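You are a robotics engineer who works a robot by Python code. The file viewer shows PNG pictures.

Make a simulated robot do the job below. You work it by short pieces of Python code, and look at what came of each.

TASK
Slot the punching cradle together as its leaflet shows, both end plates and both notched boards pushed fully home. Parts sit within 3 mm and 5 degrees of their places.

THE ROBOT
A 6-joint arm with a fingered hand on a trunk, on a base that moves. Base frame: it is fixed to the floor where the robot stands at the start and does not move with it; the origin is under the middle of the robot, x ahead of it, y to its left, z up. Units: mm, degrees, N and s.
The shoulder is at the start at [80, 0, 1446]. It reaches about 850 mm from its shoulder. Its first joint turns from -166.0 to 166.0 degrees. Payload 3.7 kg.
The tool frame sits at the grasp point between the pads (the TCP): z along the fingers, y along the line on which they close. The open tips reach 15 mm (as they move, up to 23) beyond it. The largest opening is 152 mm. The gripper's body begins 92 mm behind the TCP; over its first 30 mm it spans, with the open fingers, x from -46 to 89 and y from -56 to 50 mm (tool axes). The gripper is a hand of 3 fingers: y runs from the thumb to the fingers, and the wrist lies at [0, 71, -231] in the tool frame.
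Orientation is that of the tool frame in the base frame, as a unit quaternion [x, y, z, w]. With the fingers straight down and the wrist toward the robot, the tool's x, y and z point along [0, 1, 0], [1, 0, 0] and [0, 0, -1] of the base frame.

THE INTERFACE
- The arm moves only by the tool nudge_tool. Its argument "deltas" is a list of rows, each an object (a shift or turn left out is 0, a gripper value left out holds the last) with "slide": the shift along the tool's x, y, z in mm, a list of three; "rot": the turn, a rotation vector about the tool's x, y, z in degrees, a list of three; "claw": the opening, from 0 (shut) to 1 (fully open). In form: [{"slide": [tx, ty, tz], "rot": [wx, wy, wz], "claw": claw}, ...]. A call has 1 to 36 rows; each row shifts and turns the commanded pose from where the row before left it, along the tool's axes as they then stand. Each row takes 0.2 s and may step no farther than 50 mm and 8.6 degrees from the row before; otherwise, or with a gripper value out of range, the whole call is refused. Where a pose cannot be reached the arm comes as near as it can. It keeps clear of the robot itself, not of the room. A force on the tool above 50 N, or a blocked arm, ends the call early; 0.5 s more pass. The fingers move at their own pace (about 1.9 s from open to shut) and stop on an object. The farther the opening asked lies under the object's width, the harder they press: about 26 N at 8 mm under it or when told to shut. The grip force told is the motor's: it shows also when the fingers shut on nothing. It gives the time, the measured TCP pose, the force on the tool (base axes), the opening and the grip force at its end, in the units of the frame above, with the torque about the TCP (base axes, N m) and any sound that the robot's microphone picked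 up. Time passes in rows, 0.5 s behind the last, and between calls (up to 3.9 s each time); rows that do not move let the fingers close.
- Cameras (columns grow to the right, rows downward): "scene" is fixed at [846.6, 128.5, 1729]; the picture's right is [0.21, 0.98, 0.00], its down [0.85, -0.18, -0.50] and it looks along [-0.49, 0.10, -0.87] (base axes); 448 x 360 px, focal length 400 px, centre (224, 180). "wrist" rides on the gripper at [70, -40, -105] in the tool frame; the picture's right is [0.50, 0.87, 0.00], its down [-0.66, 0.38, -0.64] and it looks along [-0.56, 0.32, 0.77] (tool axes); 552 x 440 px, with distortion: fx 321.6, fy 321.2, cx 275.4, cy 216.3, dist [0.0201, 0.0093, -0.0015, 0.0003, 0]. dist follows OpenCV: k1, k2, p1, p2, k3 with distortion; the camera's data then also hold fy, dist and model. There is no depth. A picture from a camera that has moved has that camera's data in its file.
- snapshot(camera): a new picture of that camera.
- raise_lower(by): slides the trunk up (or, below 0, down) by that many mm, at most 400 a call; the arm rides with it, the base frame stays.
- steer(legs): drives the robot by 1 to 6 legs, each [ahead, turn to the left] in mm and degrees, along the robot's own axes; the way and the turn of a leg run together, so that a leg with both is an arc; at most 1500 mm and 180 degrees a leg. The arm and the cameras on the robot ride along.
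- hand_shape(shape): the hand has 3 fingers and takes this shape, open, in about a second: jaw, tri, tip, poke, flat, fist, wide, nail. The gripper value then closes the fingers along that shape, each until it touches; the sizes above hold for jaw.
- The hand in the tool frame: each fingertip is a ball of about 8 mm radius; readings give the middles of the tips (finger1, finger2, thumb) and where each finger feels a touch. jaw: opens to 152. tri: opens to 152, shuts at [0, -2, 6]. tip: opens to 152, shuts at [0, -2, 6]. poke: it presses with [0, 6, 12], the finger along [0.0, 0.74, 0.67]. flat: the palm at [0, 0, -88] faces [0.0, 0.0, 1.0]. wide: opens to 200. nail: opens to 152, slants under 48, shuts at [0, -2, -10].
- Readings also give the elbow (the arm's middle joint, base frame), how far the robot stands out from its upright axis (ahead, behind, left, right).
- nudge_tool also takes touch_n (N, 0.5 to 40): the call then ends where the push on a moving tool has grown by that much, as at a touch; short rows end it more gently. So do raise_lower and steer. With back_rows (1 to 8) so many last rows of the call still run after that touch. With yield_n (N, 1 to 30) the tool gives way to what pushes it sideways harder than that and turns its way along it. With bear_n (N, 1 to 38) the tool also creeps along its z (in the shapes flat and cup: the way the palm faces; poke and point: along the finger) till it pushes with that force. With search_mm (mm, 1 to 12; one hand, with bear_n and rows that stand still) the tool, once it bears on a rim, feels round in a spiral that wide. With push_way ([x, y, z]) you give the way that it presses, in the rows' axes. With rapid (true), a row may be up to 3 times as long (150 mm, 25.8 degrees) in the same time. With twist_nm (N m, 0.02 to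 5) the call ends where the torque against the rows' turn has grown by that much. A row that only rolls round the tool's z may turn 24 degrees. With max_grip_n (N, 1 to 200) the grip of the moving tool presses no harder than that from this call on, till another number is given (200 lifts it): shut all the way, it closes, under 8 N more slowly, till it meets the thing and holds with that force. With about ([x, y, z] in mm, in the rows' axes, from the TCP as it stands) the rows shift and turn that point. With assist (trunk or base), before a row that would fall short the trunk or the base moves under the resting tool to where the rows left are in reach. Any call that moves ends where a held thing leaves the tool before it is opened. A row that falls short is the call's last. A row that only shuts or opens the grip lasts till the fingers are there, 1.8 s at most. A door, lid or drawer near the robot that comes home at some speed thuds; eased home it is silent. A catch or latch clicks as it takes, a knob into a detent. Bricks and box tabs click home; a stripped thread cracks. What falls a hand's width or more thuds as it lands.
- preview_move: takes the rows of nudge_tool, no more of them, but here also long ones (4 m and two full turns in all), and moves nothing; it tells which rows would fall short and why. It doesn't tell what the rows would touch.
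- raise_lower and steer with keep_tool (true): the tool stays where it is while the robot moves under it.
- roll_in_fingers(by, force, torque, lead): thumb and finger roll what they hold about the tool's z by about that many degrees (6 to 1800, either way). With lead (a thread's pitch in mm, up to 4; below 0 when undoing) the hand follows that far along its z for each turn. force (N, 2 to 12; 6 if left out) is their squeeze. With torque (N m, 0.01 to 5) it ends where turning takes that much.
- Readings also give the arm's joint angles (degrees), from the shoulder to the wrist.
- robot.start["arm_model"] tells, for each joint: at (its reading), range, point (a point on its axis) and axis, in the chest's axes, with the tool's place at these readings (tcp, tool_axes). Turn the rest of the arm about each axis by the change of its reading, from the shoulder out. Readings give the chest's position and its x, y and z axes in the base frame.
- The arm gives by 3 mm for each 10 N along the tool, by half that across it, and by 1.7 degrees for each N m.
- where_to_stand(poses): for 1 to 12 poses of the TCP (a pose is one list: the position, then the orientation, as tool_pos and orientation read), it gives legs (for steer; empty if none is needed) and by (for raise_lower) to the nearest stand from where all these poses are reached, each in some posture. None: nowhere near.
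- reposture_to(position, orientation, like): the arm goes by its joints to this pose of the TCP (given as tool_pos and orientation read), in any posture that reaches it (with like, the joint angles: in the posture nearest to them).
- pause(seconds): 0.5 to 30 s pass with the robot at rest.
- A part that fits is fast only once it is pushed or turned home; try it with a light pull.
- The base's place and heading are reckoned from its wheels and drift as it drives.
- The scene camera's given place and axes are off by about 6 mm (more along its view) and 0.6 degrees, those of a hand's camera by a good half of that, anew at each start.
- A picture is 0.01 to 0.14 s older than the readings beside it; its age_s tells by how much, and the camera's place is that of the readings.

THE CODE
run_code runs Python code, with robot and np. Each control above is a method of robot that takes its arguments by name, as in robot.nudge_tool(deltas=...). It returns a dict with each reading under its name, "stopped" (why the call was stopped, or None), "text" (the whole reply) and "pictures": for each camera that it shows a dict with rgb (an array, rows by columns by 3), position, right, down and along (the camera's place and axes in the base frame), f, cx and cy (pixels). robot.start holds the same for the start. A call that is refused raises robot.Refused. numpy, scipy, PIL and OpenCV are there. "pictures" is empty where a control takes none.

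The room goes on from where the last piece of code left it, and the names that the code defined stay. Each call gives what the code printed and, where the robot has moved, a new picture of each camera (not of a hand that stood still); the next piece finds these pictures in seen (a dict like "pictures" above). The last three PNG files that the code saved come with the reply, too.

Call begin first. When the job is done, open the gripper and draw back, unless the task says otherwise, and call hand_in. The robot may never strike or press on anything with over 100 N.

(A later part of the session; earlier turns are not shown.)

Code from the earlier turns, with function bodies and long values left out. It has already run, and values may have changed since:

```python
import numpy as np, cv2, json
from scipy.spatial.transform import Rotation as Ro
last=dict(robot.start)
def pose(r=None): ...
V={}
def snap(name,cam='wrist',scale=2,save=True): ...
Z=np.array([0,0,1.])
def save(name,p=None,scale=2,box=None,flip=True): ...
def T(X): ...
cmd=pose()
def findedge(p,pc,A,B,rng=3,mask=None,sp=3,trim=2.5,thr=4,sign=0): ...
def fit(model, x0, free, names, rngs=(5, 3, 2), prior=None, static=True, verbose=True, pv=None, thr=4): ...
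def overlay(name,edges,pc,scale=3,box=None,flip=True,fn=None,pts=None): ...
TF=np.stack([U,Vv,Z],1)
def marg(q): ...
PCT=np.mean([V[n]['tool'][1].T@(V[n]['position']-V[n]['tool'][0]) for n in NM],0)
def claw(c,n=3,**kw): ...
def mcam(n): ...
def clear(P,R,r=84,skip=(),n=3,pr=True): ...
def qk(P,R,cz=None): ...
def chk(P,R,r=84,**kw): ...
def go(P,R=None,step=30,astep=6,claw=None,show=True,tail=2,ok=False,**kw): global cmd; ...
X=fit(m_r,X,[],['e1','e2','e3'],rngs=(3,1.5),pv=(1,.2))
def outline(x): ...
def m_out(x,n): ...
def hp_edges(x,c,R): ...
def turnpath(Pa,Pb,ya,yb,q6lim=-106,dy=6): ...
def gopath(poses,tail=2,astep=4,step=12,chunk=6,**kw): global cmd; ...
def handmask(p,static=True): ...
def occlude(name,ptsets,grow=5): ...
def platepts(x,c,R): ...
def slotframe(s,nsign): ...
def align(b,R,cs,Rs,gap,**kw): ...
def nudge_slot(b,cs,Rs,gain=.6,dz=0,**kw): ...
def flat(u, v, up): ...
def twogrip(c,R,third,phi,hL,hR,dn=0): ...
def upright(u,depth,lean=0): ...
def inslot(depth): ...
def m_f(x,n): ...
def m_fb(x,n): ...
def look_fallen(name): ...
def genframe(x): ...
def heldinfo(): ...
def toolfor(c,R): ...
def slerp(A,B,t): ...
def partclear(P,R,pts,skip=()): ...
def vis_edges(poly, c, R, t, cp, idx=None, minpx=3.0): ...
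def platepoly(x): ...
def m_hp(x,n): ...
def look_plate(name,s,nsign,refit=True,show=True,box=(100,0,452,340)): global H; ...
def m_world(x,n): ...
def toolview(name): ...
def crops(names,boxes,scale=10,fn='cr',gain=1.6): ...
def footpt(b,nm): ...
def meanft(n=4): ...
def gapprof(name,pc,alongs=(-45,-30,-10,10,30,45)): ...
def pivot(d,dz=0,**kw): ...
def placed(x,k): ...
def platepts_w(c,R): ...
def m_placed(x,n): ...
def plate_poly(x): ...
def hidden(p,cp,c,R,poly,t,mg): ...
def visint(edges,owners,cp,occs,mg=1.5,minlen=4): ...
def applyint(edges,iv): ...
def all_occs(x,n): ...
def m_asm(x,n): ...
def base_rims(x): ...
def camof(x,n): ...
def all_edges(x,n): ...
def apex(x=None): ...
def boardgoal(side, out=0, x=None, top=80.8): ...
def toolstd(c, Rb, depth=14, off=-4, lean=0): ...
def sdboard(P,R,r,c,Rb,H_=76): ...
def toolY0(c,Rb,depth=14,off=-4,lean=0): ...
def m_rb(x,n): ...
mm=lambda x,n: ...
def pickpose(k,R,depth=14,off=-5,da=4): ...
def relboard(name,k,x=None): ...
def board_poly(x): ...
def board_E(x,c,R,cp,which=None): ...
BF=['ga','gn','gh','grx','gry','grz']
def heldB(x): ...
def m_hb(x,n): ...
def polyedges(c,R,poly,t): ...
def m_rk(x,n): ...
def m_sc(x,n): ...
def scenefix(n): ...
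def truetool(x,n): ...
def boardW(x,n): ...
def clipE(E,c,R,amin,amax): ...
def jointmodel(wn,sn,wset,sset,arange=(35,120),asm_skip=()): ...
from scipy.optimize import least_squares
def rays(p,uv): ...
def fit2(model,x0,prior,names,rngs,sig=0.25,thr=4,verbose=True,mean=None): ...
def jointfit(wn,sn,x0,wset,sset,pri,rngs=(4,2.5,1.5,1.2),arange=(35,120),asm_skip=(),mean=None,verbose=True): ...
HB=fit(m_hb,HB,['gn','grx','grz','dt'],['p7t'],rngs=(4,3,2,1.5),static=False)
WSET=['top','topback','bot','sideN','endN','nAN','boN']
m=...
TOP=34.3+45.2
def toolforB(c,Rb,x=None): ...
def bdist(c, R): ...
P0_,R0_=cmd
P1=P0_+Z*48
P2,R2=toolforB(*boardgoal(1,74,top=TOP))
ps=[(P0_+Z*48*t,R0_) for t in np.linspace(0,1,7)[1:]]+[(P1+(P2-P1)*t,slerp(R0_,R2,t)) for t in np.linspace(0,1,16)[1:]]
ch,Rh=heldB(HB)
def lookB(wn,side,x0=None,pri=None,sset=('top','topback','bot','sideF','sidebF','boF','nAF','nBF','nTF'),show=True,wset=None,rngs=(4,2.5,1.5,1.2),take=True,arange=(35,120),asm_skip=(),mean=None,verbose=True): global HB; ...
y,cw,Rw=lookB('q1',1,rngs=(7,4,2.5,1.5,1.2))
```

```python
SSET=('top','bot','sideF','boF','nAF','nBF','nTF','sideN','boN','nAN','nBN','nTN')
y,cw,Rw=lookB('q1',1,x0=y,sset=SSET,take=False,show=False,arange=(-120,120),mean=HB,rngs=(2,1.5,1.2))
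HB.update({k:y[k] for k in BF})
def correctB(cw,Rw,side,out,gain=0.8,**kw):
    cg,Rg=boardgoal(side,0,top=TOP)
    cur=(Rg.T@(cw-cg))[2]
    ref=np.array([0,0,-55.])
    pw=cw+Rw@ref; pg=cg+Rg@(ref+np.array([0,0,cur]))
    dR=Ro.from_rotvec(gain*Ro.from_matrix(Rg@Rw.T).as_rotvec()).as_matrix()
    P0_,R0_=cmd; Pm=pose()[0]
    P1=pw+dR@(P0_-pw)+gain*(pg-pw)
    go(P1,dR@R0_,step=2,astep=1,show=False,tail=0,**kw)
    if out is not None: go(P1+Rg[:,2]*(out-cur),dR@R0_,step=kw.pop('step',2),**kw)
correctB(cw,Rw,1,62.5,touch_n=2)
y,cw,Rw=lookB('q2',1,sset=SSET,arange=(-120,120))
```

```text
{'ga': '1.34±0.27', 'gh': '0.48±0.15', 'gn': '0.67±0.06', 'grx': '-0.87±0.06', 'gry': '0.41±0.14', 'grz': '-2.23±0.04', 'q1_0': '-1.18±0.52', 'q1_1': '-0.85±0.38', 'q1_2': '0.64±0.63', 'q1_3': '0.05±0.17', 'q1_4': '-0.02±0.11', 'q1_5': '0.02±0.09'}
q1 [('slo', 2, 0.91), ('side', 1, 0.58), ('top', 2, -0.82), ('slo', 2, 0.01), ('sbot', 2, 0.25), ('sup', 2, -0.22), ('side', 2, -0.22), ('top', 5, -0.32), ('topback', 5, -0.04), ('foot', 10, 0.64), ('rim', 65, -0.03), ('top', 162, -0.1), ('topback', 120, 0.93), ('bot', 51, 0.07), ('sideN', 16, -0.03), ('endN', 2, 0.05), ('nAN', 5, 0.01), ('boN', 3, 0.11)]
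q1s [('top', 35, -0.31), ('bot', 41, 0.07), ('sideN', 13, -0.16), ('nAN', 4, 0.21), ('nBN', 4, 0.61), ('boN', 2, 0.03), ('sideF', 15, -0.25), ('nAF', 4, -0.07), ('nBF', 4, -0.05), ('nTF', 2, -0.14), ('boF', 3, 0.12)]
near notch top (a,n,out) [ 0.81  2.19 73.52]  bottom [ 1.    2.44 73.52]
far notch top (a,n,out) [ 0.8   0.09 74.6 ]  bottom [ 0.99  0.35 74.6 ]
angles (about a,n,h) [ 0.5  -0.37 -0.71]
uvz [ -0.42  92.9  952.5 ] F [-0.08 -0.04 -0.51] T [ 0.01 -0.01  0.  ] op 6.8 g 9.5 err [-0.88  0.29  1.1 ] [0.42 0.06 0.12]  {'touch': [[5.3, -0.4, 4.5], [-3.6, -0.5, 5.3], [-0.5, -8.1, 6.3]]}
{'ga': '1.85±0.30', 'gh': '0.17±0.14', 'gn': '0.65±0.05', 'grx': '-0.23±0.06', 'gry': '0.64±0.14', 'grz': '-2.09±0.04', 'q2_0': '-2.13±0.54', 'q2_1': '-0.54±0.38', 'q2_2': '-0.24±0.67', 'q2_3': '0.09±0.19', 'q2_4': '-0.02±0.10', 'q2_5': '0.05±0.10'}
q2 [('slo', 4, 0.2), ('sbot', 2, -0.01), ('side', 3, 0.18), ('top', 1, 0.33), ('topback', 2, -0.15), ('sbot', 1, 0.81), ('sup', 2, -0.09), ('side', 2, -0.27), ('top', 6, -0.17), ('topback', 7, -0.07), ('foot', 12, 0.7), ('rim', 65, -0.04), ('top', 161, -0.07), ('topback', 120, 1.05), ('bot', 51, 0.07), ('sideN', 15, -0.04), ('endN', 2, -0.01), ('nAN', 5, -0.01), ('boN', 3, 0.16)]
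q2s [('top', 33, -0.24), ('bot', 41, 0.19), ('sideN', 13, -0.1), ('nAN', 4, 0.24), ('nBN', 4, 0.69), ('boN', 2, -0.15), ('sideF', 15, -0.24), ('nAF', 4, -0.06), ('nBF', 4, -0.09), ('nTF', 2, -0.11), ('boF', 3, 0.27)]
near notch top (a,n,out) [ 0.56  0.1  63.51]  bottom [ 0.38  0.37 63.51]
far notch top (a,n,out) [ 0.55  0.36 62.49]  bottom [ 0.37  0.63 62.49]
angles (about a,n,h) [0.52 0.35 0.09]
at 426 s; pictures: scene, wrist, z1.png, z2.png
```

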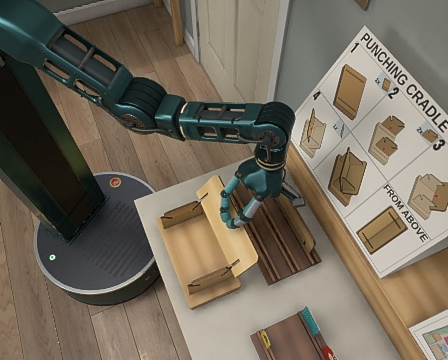

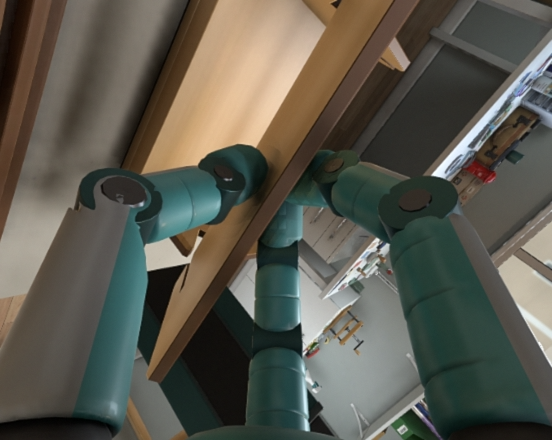

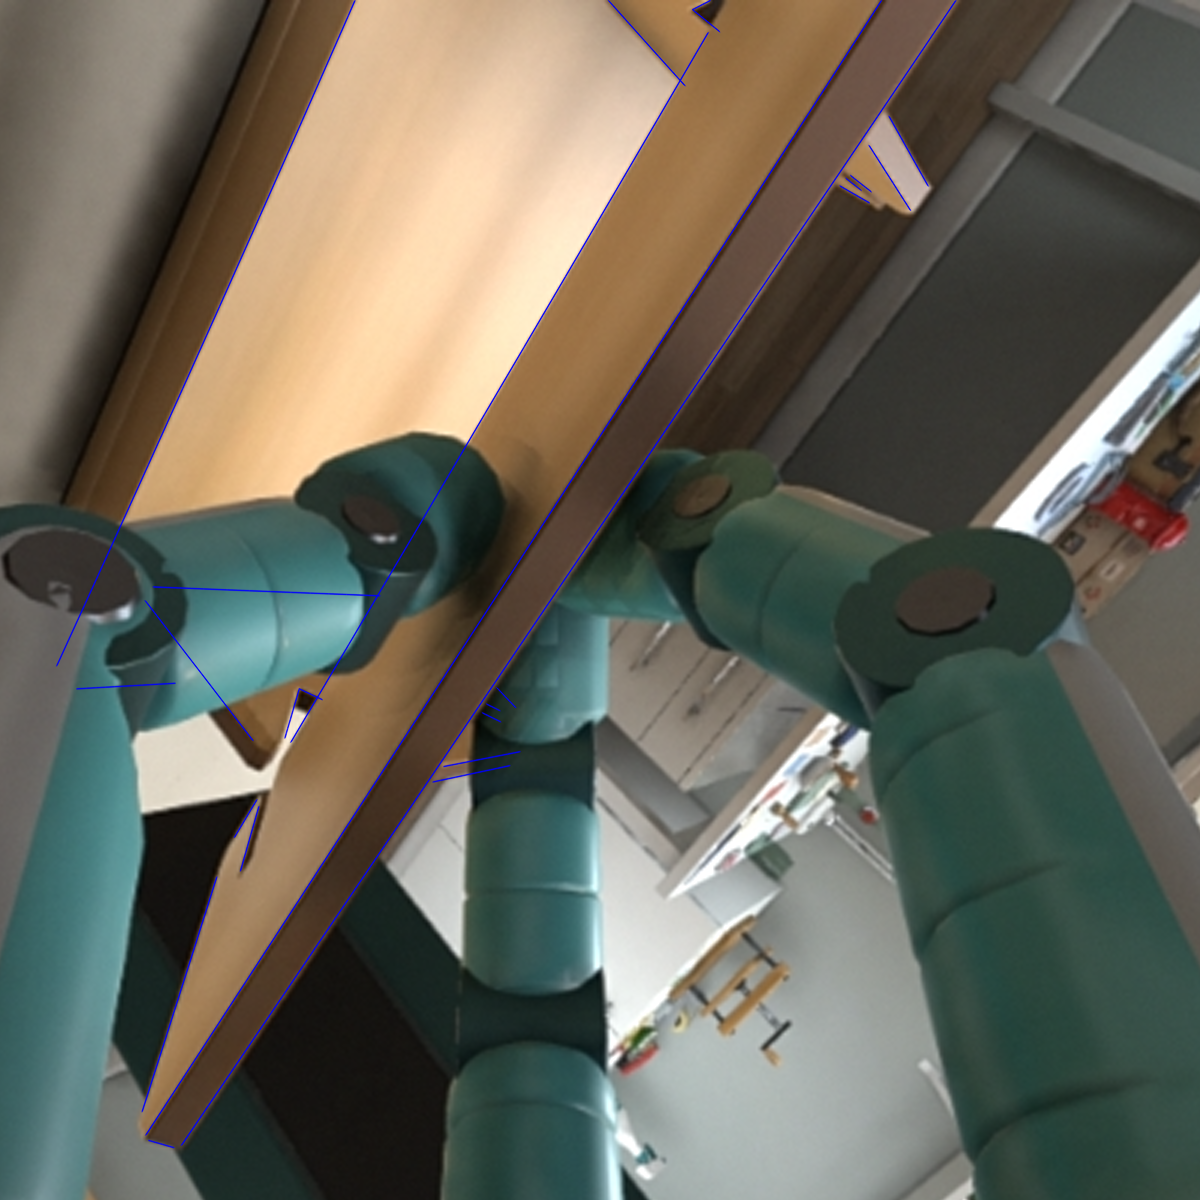

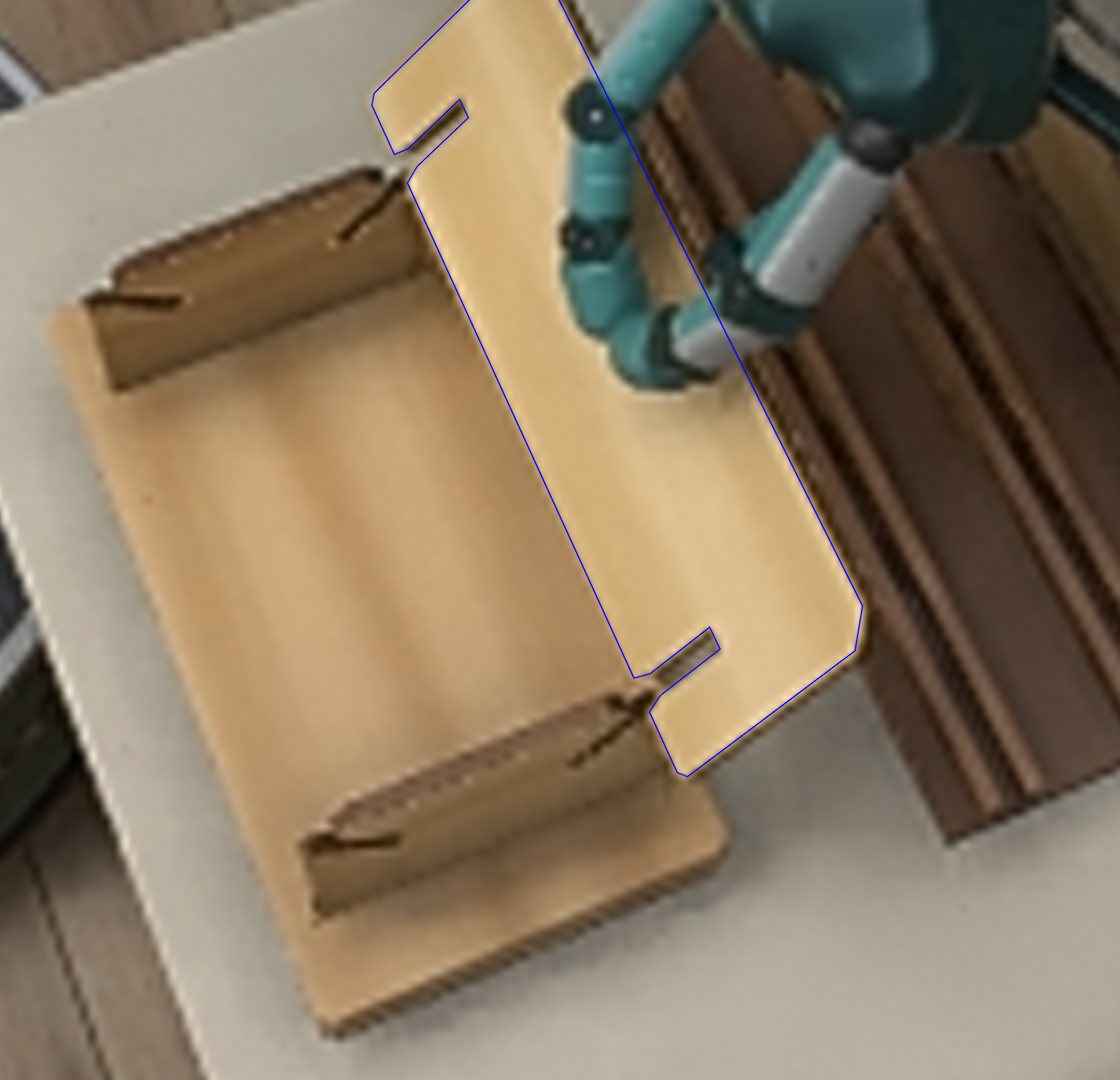

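```python
HB.update({k:y[k] for k in BF}); HB['dt']=5.5
correctB(cw,Rw,1,36,gain=0.7,touch_n=2)
print(meanft(1))
y,cw,Rw=lookB('q3',1,sset=SSET,arange=(-120,120))
```

```text
uvz [ -1.53  74.77 933.3 ] F [ 0.12 -0.08 -0.23] T [0.01 0.01 0.  ] op 7.0 g 8.8 err [-0.29 -0.61  1.22] [ 0.06 -0.15  0.25]  {'touch': [[5.4, 0.6, 5.6], [-3.5, -0.5, 6.8], [0.0, -8.5, 6.1]]}
(array([-0.01, -0.29, -0.4 ]), array([ 0.01, -0.02,  0.01]))
{'ga': '1.56±0.27', 'gh': '0.03±0.20', 'gn': '0.73±0.05', 'grx': '-1.06±0.06', 'gry': '1.08±0.15', 'grz': '-2.24±0.04', 'q3_0': '-0.90±0.40', 'q3_1': '0.83±0.30', 'q3_2': '0.32±0.53', 'q3_3': '0.12±0.17', 'q3_4': '-0.25±0.08', 'q3_5': '0.14±0.07'}
q3 [('slo', 2, 0.57), ('side', 9, 0.02), ('sup', 1, -0.52), ('slo', 1, -0.2), ('top', 6, 0.35), ('topback', 7, -0.16), ('sup', 7, -0.11), ('slo', 5, 0.06), ('side', 7, 0.02), ('top', 14, -0.15), ('topback', 15, -0.0), ('foot', 7, 0.32), ('rim', 67, 0.06), ('top', 156, -0.1), ('topback', 29, 0.83), ('bot', 50, 0.0), ('sideN', 15, -0.05)]
q3s [('top', 30, -0.18), ('bot', 40, 0.2), ('sideN', 13, 0.06), ('nBN', 4, 0.19), ('sideF', 14, -0.25), ('nTF', 2, -0.02), ('boF', 3, 0.17)]
near notch top (a,n,out) [-0.81  0.88 36.36]  bottom [-1.13  0.7  36.36]
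far notch top (a,n,out) [-0.82  0.59 34.52]  bottom [-1.14  0.41 34.52]
angles (about a,n,h) [-0.35  0.62 -0.09]
at 431 s; pictures: scene, wrist, z1.png, z2.png
```

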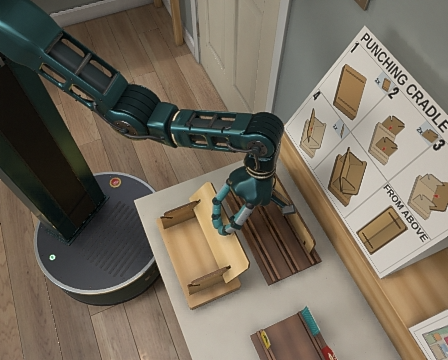

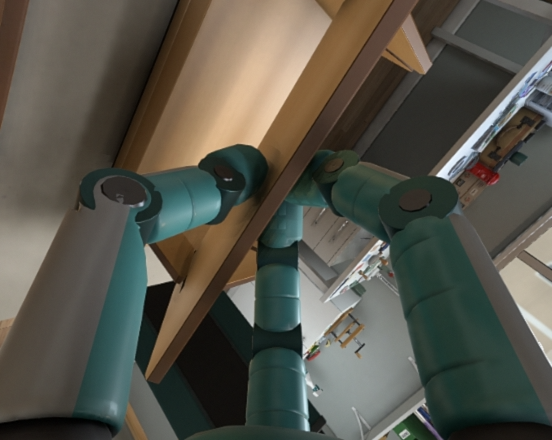

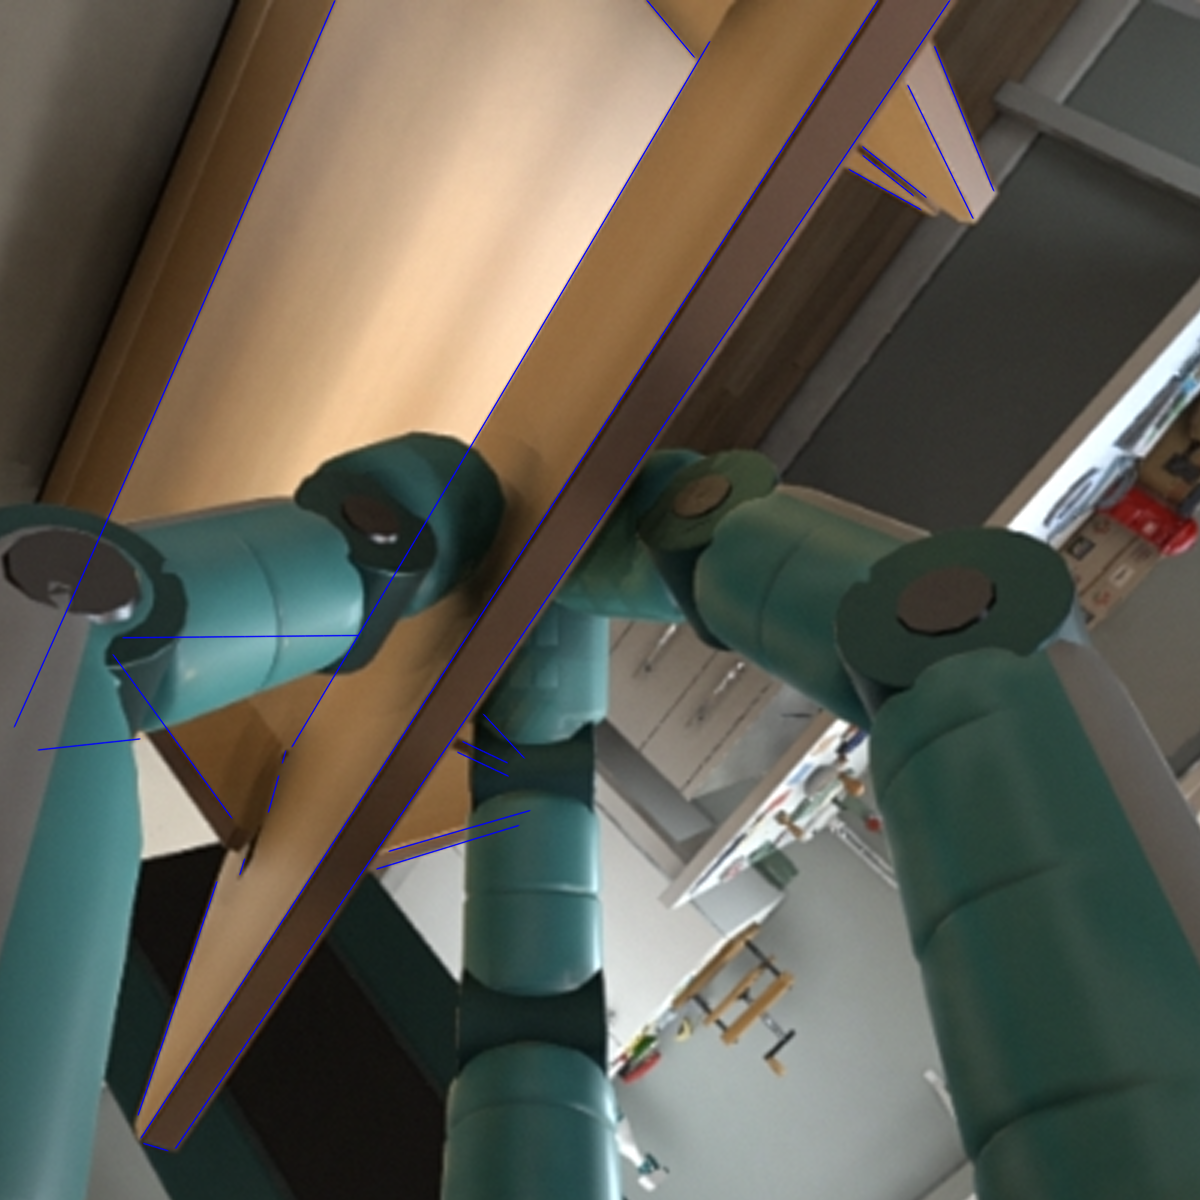

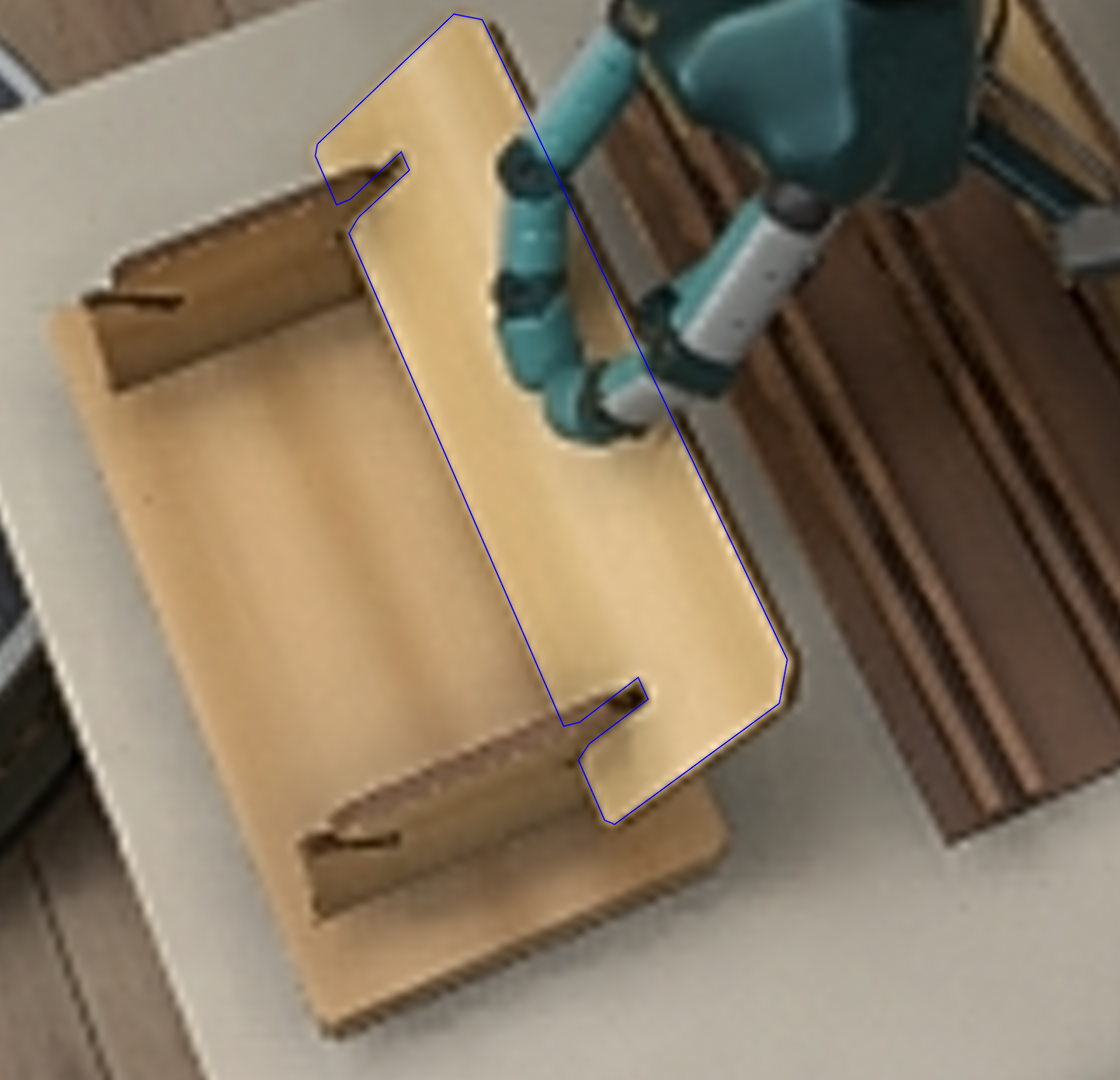

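```python
HB.update({k:y[k] for k in BF})
correctB(cw,Rw,1,17,gain=0.7,touch_n=3,ok=True,step=1.3) if False else None
def correctB(cw,Rw,side,out,gain=0.8,step=2,**kw):
    cg,Rg=boardgoal(side,0,top=TOP)
    cur=(Rg.T@(cw-cg))[2]
    ref=np.array([0,0,-55.])
    pw=cw+Rw@ref; pg=cg+Rg@(ref+np.array([0,0,cur]))
    dR=Ro.from_rotvec(gain*Ro.from_matrix(Rg@Rw.T).as_rotvec()).as_matrix()
    P0_,R0_=cmd
    P1=pw+dR@(P0_-pw)+gain*(pg-pw)
    if gain>0: go(P1,dR@R0_,step=2,astep=1,show=False,tail=0,**kw)
    if out is not None: go(P1+Rg[:,2]*(out-cur),dR@R0_,step=step,**kw)
correctB(cw,Rw,1,17,gain=0.7,touch_n=3,ok=True,step=1.3)
print(meanft(1))
y,cw,Rw=lookB('q4',1,sset=SSET,arange=(-120,120))
```

```text
uvz [ -0.62  59.55 920.6 ] F [-0.08  0.31 -0.93] T [ 0.04 -0.03  0.01] op 7.2 g 9.4 err [-0.87  1.1   1.33] [ 0.39 -0.    0.08]  {'touch': [[5.2, 0.4, 5.6], [-4.5, -0.8, 4.8], [-0.4, -7.6, 5.2]]}
(array([-0.17, -0.08, -0.8 ]), array([-0.02,  0.  , -0.03]))
{'ga': '2.27±0.25', 'gh': '-0.74±0.21', 'gn': '0.47±0.06', 'grx': '0.25±0.07', 'gry': '1.39±0.16', 'grz': '-2.37±0.04', 'q4_0': '-3.36±0.42', 'q4_1': '1.21±0.24', 'q4_2': '-0.56±0.45', 'q4_3': '-0.26±0.16', 'q4_4': '-0.50±0.08', 'q4_5': '0.45±0.08'}
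q4 [('side', 6, 0.21), ('sup', 4, -0.21), ('slo', 3, 0.01), ('top', 4, -0.01), ('topback', 7, 1.07), ('sup', 9, -0.02), ('slo', 8, 0.02), ('side', 9, -0.21), ('top', 15, -0.3), ('topback', 6, -1.05), ('foot', 7, 0.26), ('rim', 65, -0.18), ('top', 153, -0.08), ('topback', 42, 0.89), ('bot', 46, 0.02), ('sideN', 13, -0.13)]
q4s [('top', 27, 0.02), ('bot', 39, 0.38), ('sideN', 12, 0.08), ('nBN', 4, 0.15), ('sideF', 14, -0.24), ('nBF', 4, -0.47), ('boF', 2, 0.14)]
near notch top (a,n,out) [ 0.09 -0.77 16.94]  bottom [ 0.12 -0.61 16.94]
far notch top (a,n,out) [ 0.09 -1.11 17.14]  bottom [ 0.12 -0.95 17.14]
angles (about a,n,h) [ 0.31 -0.07 -0.11]
at 436 s; pictures: scene, wrist, z1.png, z2.png
```

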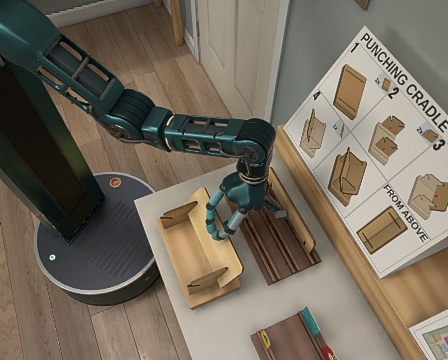

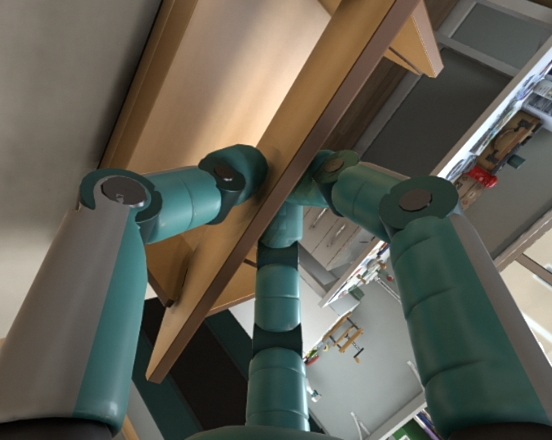

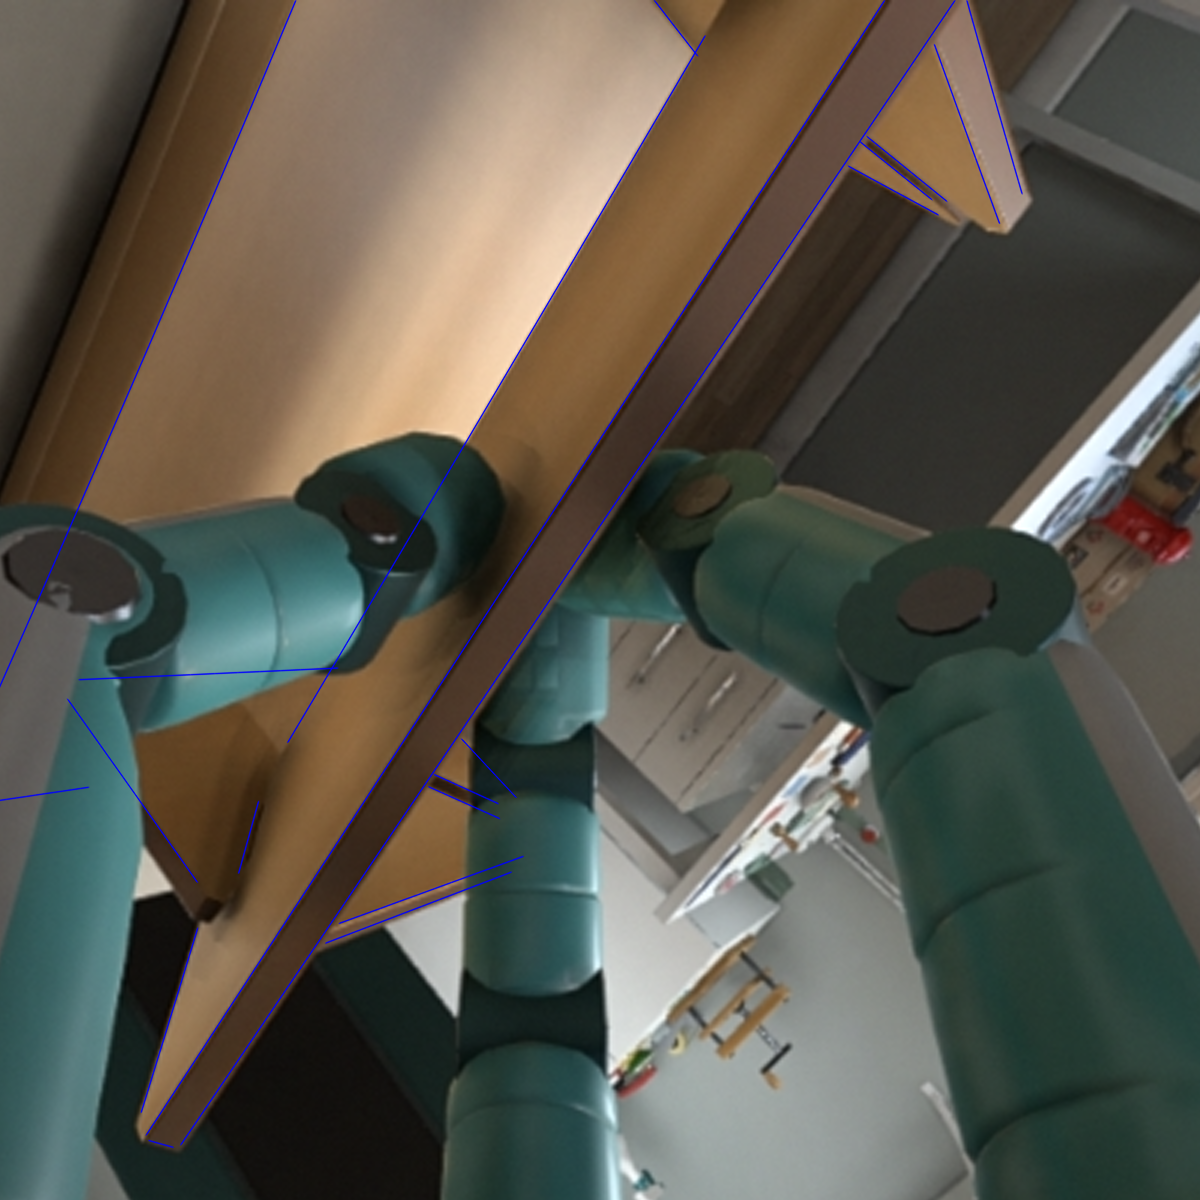

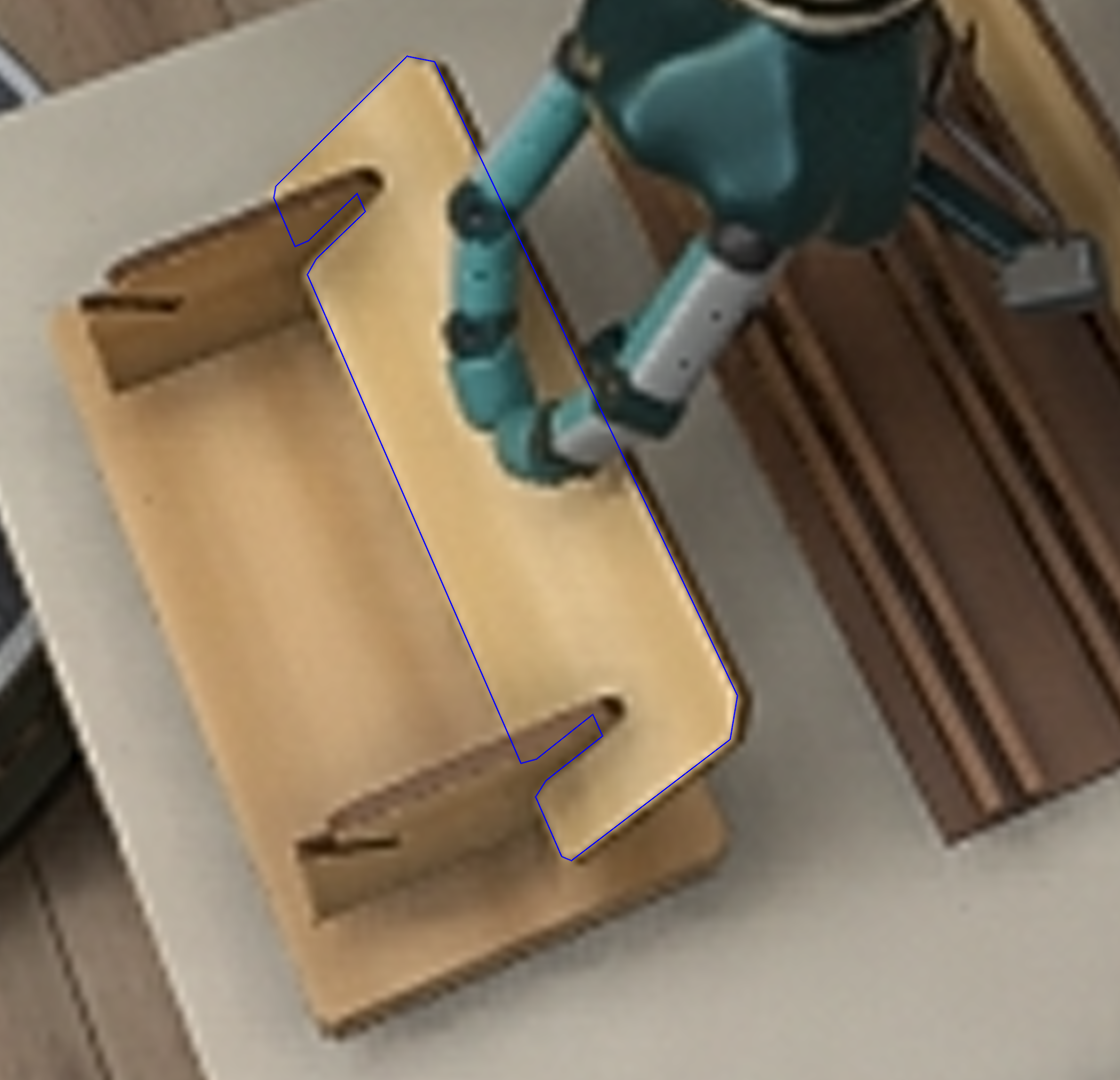

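```python
cg,Rg=boardgoal(1,0,top=TOP)
def relB(a=0,n=0,h=0,**kw):
    go(cmd[0]+Rg@np.array([a,n,h]),cmd[1],**kw)
def fB(k=1):
    f,t=meanft(k); fb=Rg.T@TF@f; tb=Rg.T@TF@t
    print('F(a,n,h)',np.round(fb,2),'T',np.round(tb,3),'tcp(a,n,h)',np.round(Rg.T@(pose()[0]-cg),2),'cmd',np.round(Rg.T@(cmd[0]-cg),2),last.get('touch'))
    return fb
relB(n=1.2,step=1,show=False,tail=0)
relB(h=-10,step=1.3,touch_n=3,ok=True); fB()
relB(h=-10,step=0.8,touch_n=3,ok=True); fB()
y,cw,Rw=lookB('q5',1,sset=SSET,arange=(-120,120))
```

```text
uvz [ -2.09  53.32 913.3 ] F [-0.27 -0.4  -0.55] T [0. 0. 0.] op 6.5 g 8.9 err [0.61 1.11 0.71] [ 0.49 -0.12  0.13]  {'touch': [[4.8, 0.5, 5.3], [-3.9, -1.2, 6.1], [-0.3, -7.9, 6.5]]}
F(a,n,h) [ 0.31 -0.07 -0.47] T [-0.03 -0.05  0.  ] tcp(a,n,h) [ 1.04 -6.06 -8.68] cmd [ 1.65 -5.85 -7.33] [[5.0, 0.5, 4.8], [-3.8, -1.1, 6.0], [0.3, -8.3, 6.1]]
uvz [ -1.9   47.62 907.5 ] F [0.82 1.02 1.47] T [0.   0.01 0.  ] op 7.4 g 9.2 err [ 0.42 -0.27 -0.56] [ 0.49 -0.12  0.13] STOP stopped in row 15: the force on the tool changed by as much as was asked; the commanded pose now lies on the row's line, as far along as the tool got {'touch': [[5.4, 0.2, 5.3], [-3.9, -1.9, 5.0], [-0.5, -7.9, 5.8]], 'stopped in row 15': "the force on the tool changed by as much as was asked; the commanded pose now lies on the row's line, as far along as the tool got"}
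F(a,n,h) [ 0.82 -0.39  0.4 ] T [ 0.02  0.02 -0.04] tcp(a,n,h) [  1.23  -6.06 -16.74] cmd [  1.23  -6.06 -16.74] [[4.9, -0.3, 4.7], [-4.5, -1.0, 4.7], [-0.3, -7.7, 5.5]]
{'ga': '0.75±0.25', 'gh': '0.33±0.20', 'gn': '0.65±0.06', 'grx': '-0.40±0.07', 'gry': '0.93±0.16', 'grz': '-2.23±0.04', 'q5_0': '-0.18±0.51', 'q5_1': '0.16±0.18', 'q5_2': '-0.23±0.35', 'q5_3': '-0.43±0.13', 'q5_4': '0.21±0.10', 'q5_5': '-0.02±0.10'}
q5 [('sup', 4, -0.41), ('slo', 3, -0.21), ('side', 3, 0.64), ('top', 13, 0.09), ('foot', 7, 0.3), ('sup', 10, 0.05), ('slo', 10, 0.03), ('side', 15, -0.25), ('top', 17, 0.4), ('topback', 19, -0.55), ('foot', 2, -0.55), ('rim', 64, -0.19), ('top', 153, -0.06), ('topback', 66, 0.68), ('bot', 50, -0.0), ('sideN', 5, -0.07)]
q5s [('top', 27, -0.14), ('bot', 38, 0.17), ('sideN', 7, 0.04), ('nBN', 4, 0.19), ('sideF', 14, 0.03), ('nBF', 4, -0.19), ('boF', 2, 0.02)]
near notch top (a,n,out) [-0.51 -0.66 -0.13]  bottom [-0.63 -0.82 -0.13]
far notch top (a,n,out) [-0.51 -0.29 -0.83]  bottom [-0.63 -0.45 -0.83]
angles (about a,n,h) [-0.32  0.24  0.13]
at 445 s; pictures: scene, wrist, z1.png, z2.png
```

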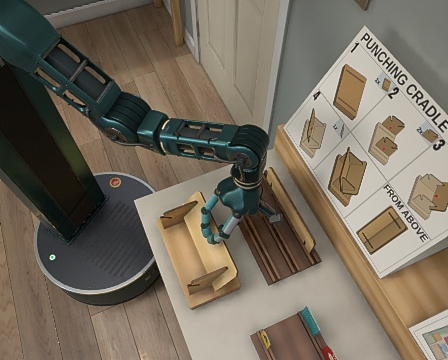

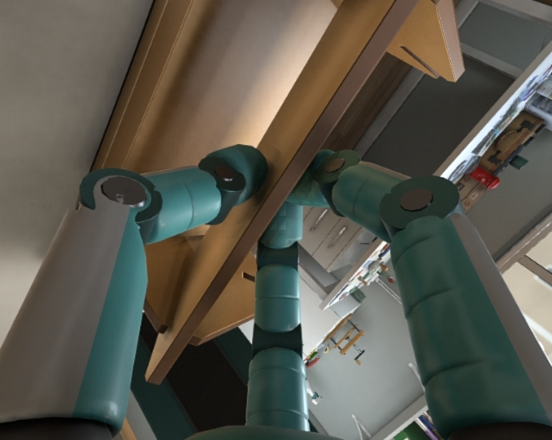

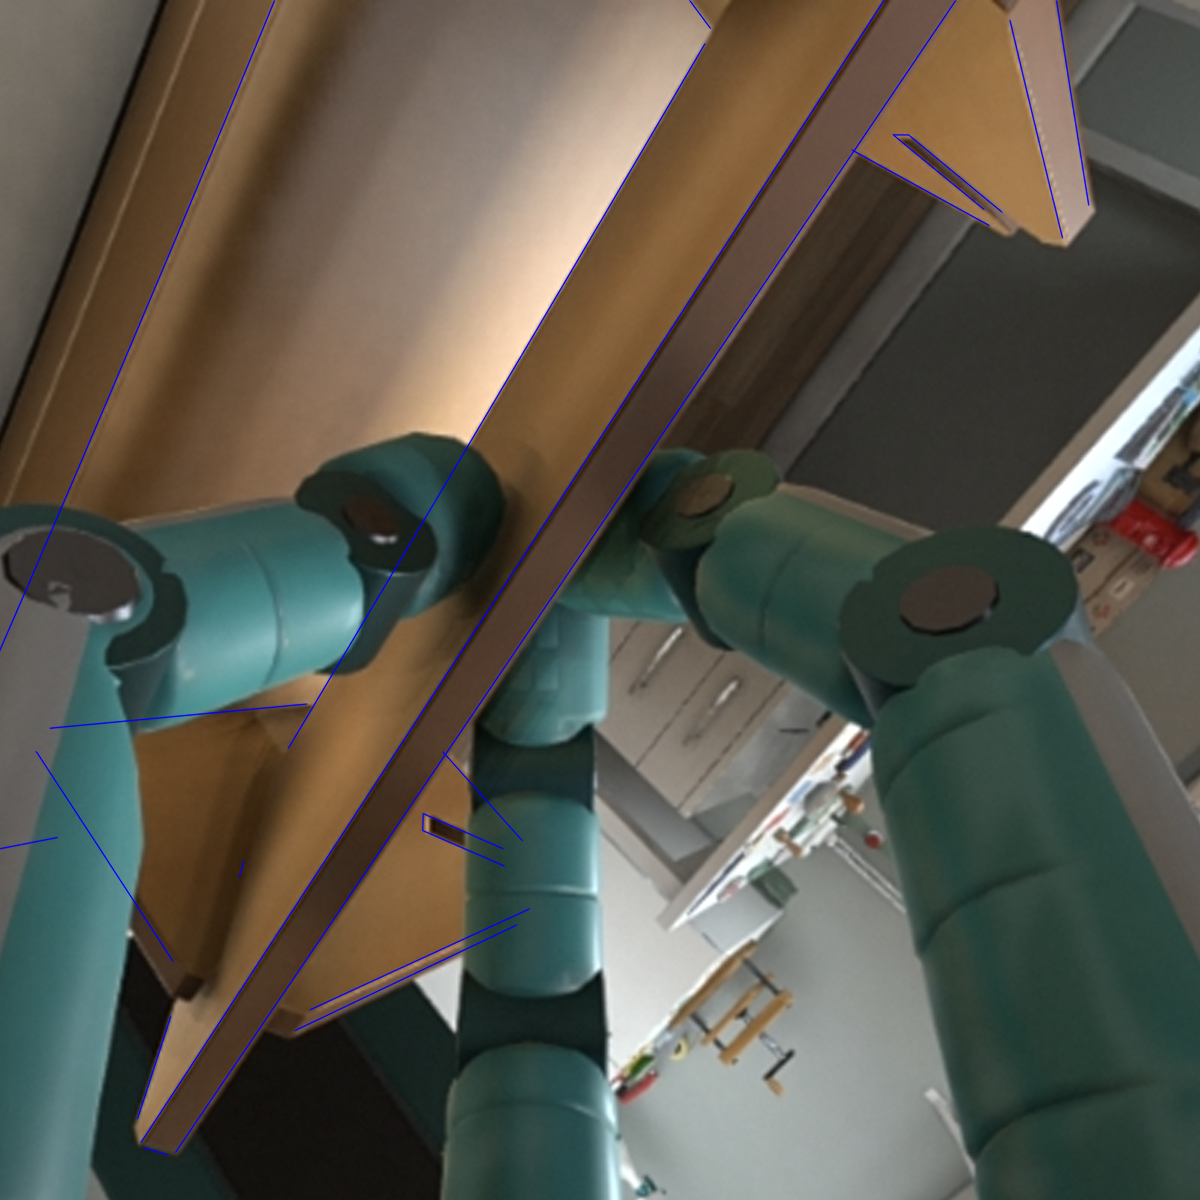

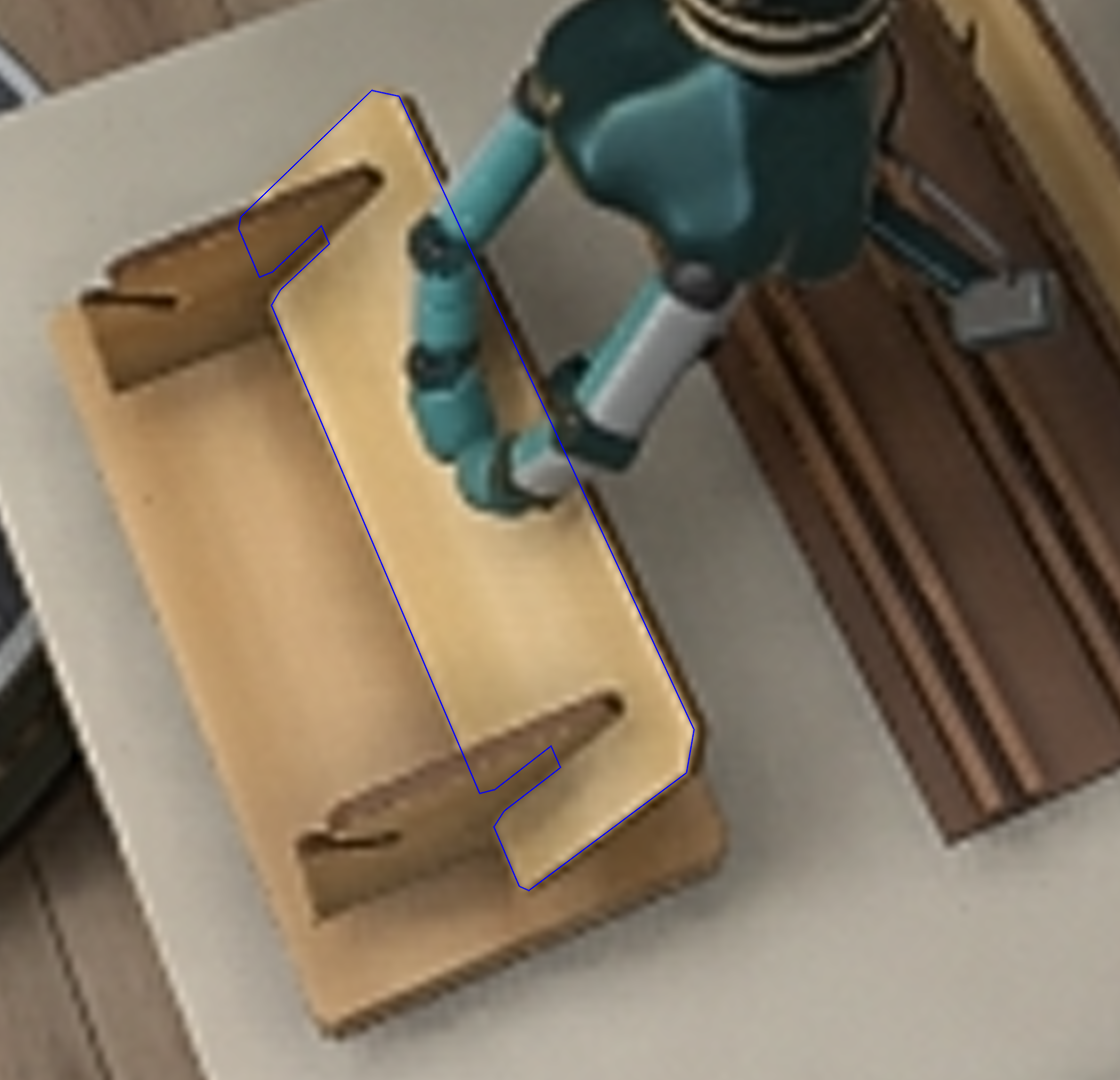

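```python
relB(a=0.5,n=0.3,step=1,show=False)
for i in range(4):
    relB(h=-0.8,step=0.8,show=False,ok=True); f=fB()
    if f[2]>4.5: break
y,cw,Rw=lookB('q6',1,x0=y,sset=SSET,arange=(-120,120),show=False,verbose=False)
print([round(y[k],2) for k in BF])
```

```text
F(a,n,h) [0.94 0.41 1.66] T [ 0.05 -0.    0.01] tcp(a,n,h) [  1.06  -6.39 -16.79] cmd [  1.73  -5.76 -17.54] [[5.0, -0.1, 5.6], [-3.9, -1.2, 5.5], [-0.5, -7.3, 5.8]]
F(a,n,h) [-0.13  0.14  3.58] T [0.01 0.02 0.01] tcp(a,n,h) [  1.36  -6.23 -17.05] cmd [  1.73  -5.76 -18.34] [[4.9, -0.2, 5.1], [-4.3, -1.2, 4.6], [-0.3, -8.0, 6.1]]
F(a,n,h) [ 0.97 -0.51  3.36] T [0.   0.01 0.01] tcp(a,n,h) [  1.24  -6.14 -17.24] cmd [  1.73  -5.76 -19.14] [[4.4, 0.4, 3.4], [-4.8, -1.6, 4.5], [0.5, -7.9, 6.5]]
F(a,n,h) [ 0.76 -0.72  5.84] T [0.04 0.01 0.02] tcp(a,n,h) [  2.33  -7.02 -16.58] cmd [  1.73  -5.76 -19.94] [[5.3, 0.2, 3.5], [-4.4, -0.4, 5.5], [-0.3, -8.3, 5.8]]
near notch top (a,n,out) [-1.    0.26 -0.25]  bottom [-1.18  0.22 -0.25]
far notch top (a,n,out) [-1.01  0.18 -1.25]  bottom [-1.18  0.14 -1.25]
angles (about a,n,h) [-0.07  0.34 -0.03]
[np.float64(0.53), np.float64(0.38), np.float64(0.09), np.float64(-0.41), np.float64(1.28), np.float64(-2.27)]
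at 453 s; pictures: scene, wrist
```

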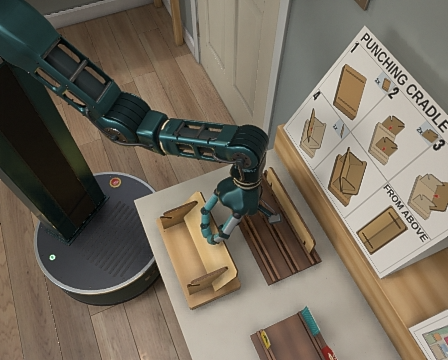

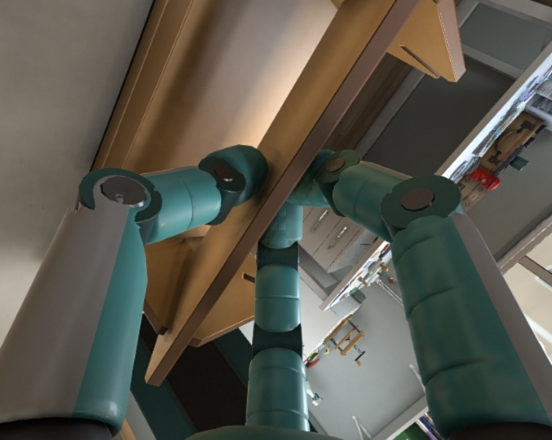

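```python
relB(h=2.6,step=1,show=False); fB()
claw(0.2,3)
fB()
relB(h=40,step=4,touch_n=2)
chk(cmd[0]+Rg[:,2]*30,cmd[1],r=23)
relB(h=30,step=10)
snap('q7',save=False); snap('q7s',cam='scene',save=False); scenefix('q7s')
save('q7s',scale=8,box=(150,175,290,315),flip=False); save('q7',scale=2,flip=False)
```

```text
F(a,n,h) [ 0.38 -0.3   1.12] T [ 0.01 -0.01  0.02] tcp(a,n,h) [  2.33  -6.94 -16.07] cmd [  1.73  -5.76 -17.34] [[5.3, -0.6, 5.1], [-5.4, -1.0, 4.9], [0.4, -8.2, 6.5]]
0.2 op 30.5 g 0.2 [[20.4, 12.6, 5.9], [-19.8, 12.1, 6.2], [0.0, -23.3, 5.6]] r [23.98 23.2  23.3 ] F [0.26 0.04 0.47] None {}
F(a,n,h) [-0.09  0.54 -0.01] T [-0.01  0.03  0.  ] tcp(a,n,h) [  2.3   -6.87 -16.28] cmd [  1.73  -5.76 -17.34] [[5.3, -0.6, 5.1], [-5.4, -1.0, 4.9], [0.4, -8.2, 6.5]]
uvz [ -0.24  76.31 935.7 ] F [ 0.09  0.19 -0.37] T [-0.01 -0.02 -0.02] op 30.3 g 0.1 err [-1.16 -0.62 -0.55] [-0.    0.15  0.07]  
q [ -14.   48.    0.   60.   -8. -103.  127.] m 12 clear [(69.8, 'pn', 'f2'), (73.6, 'pf', 'f1'), (81.1, 'd2', 'th')]
uvz [ -1.92  96.96 956.5 ] F [-0.07  0.17 -0.11] T [0.01 0.01 0.03] op 30.3 g 0.0 err [ 0.53 -0.05 -0.14] [-0.    0.15  0.07]
at 461 s; pictures: scene, wrist, q7s.png, q7.png
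```

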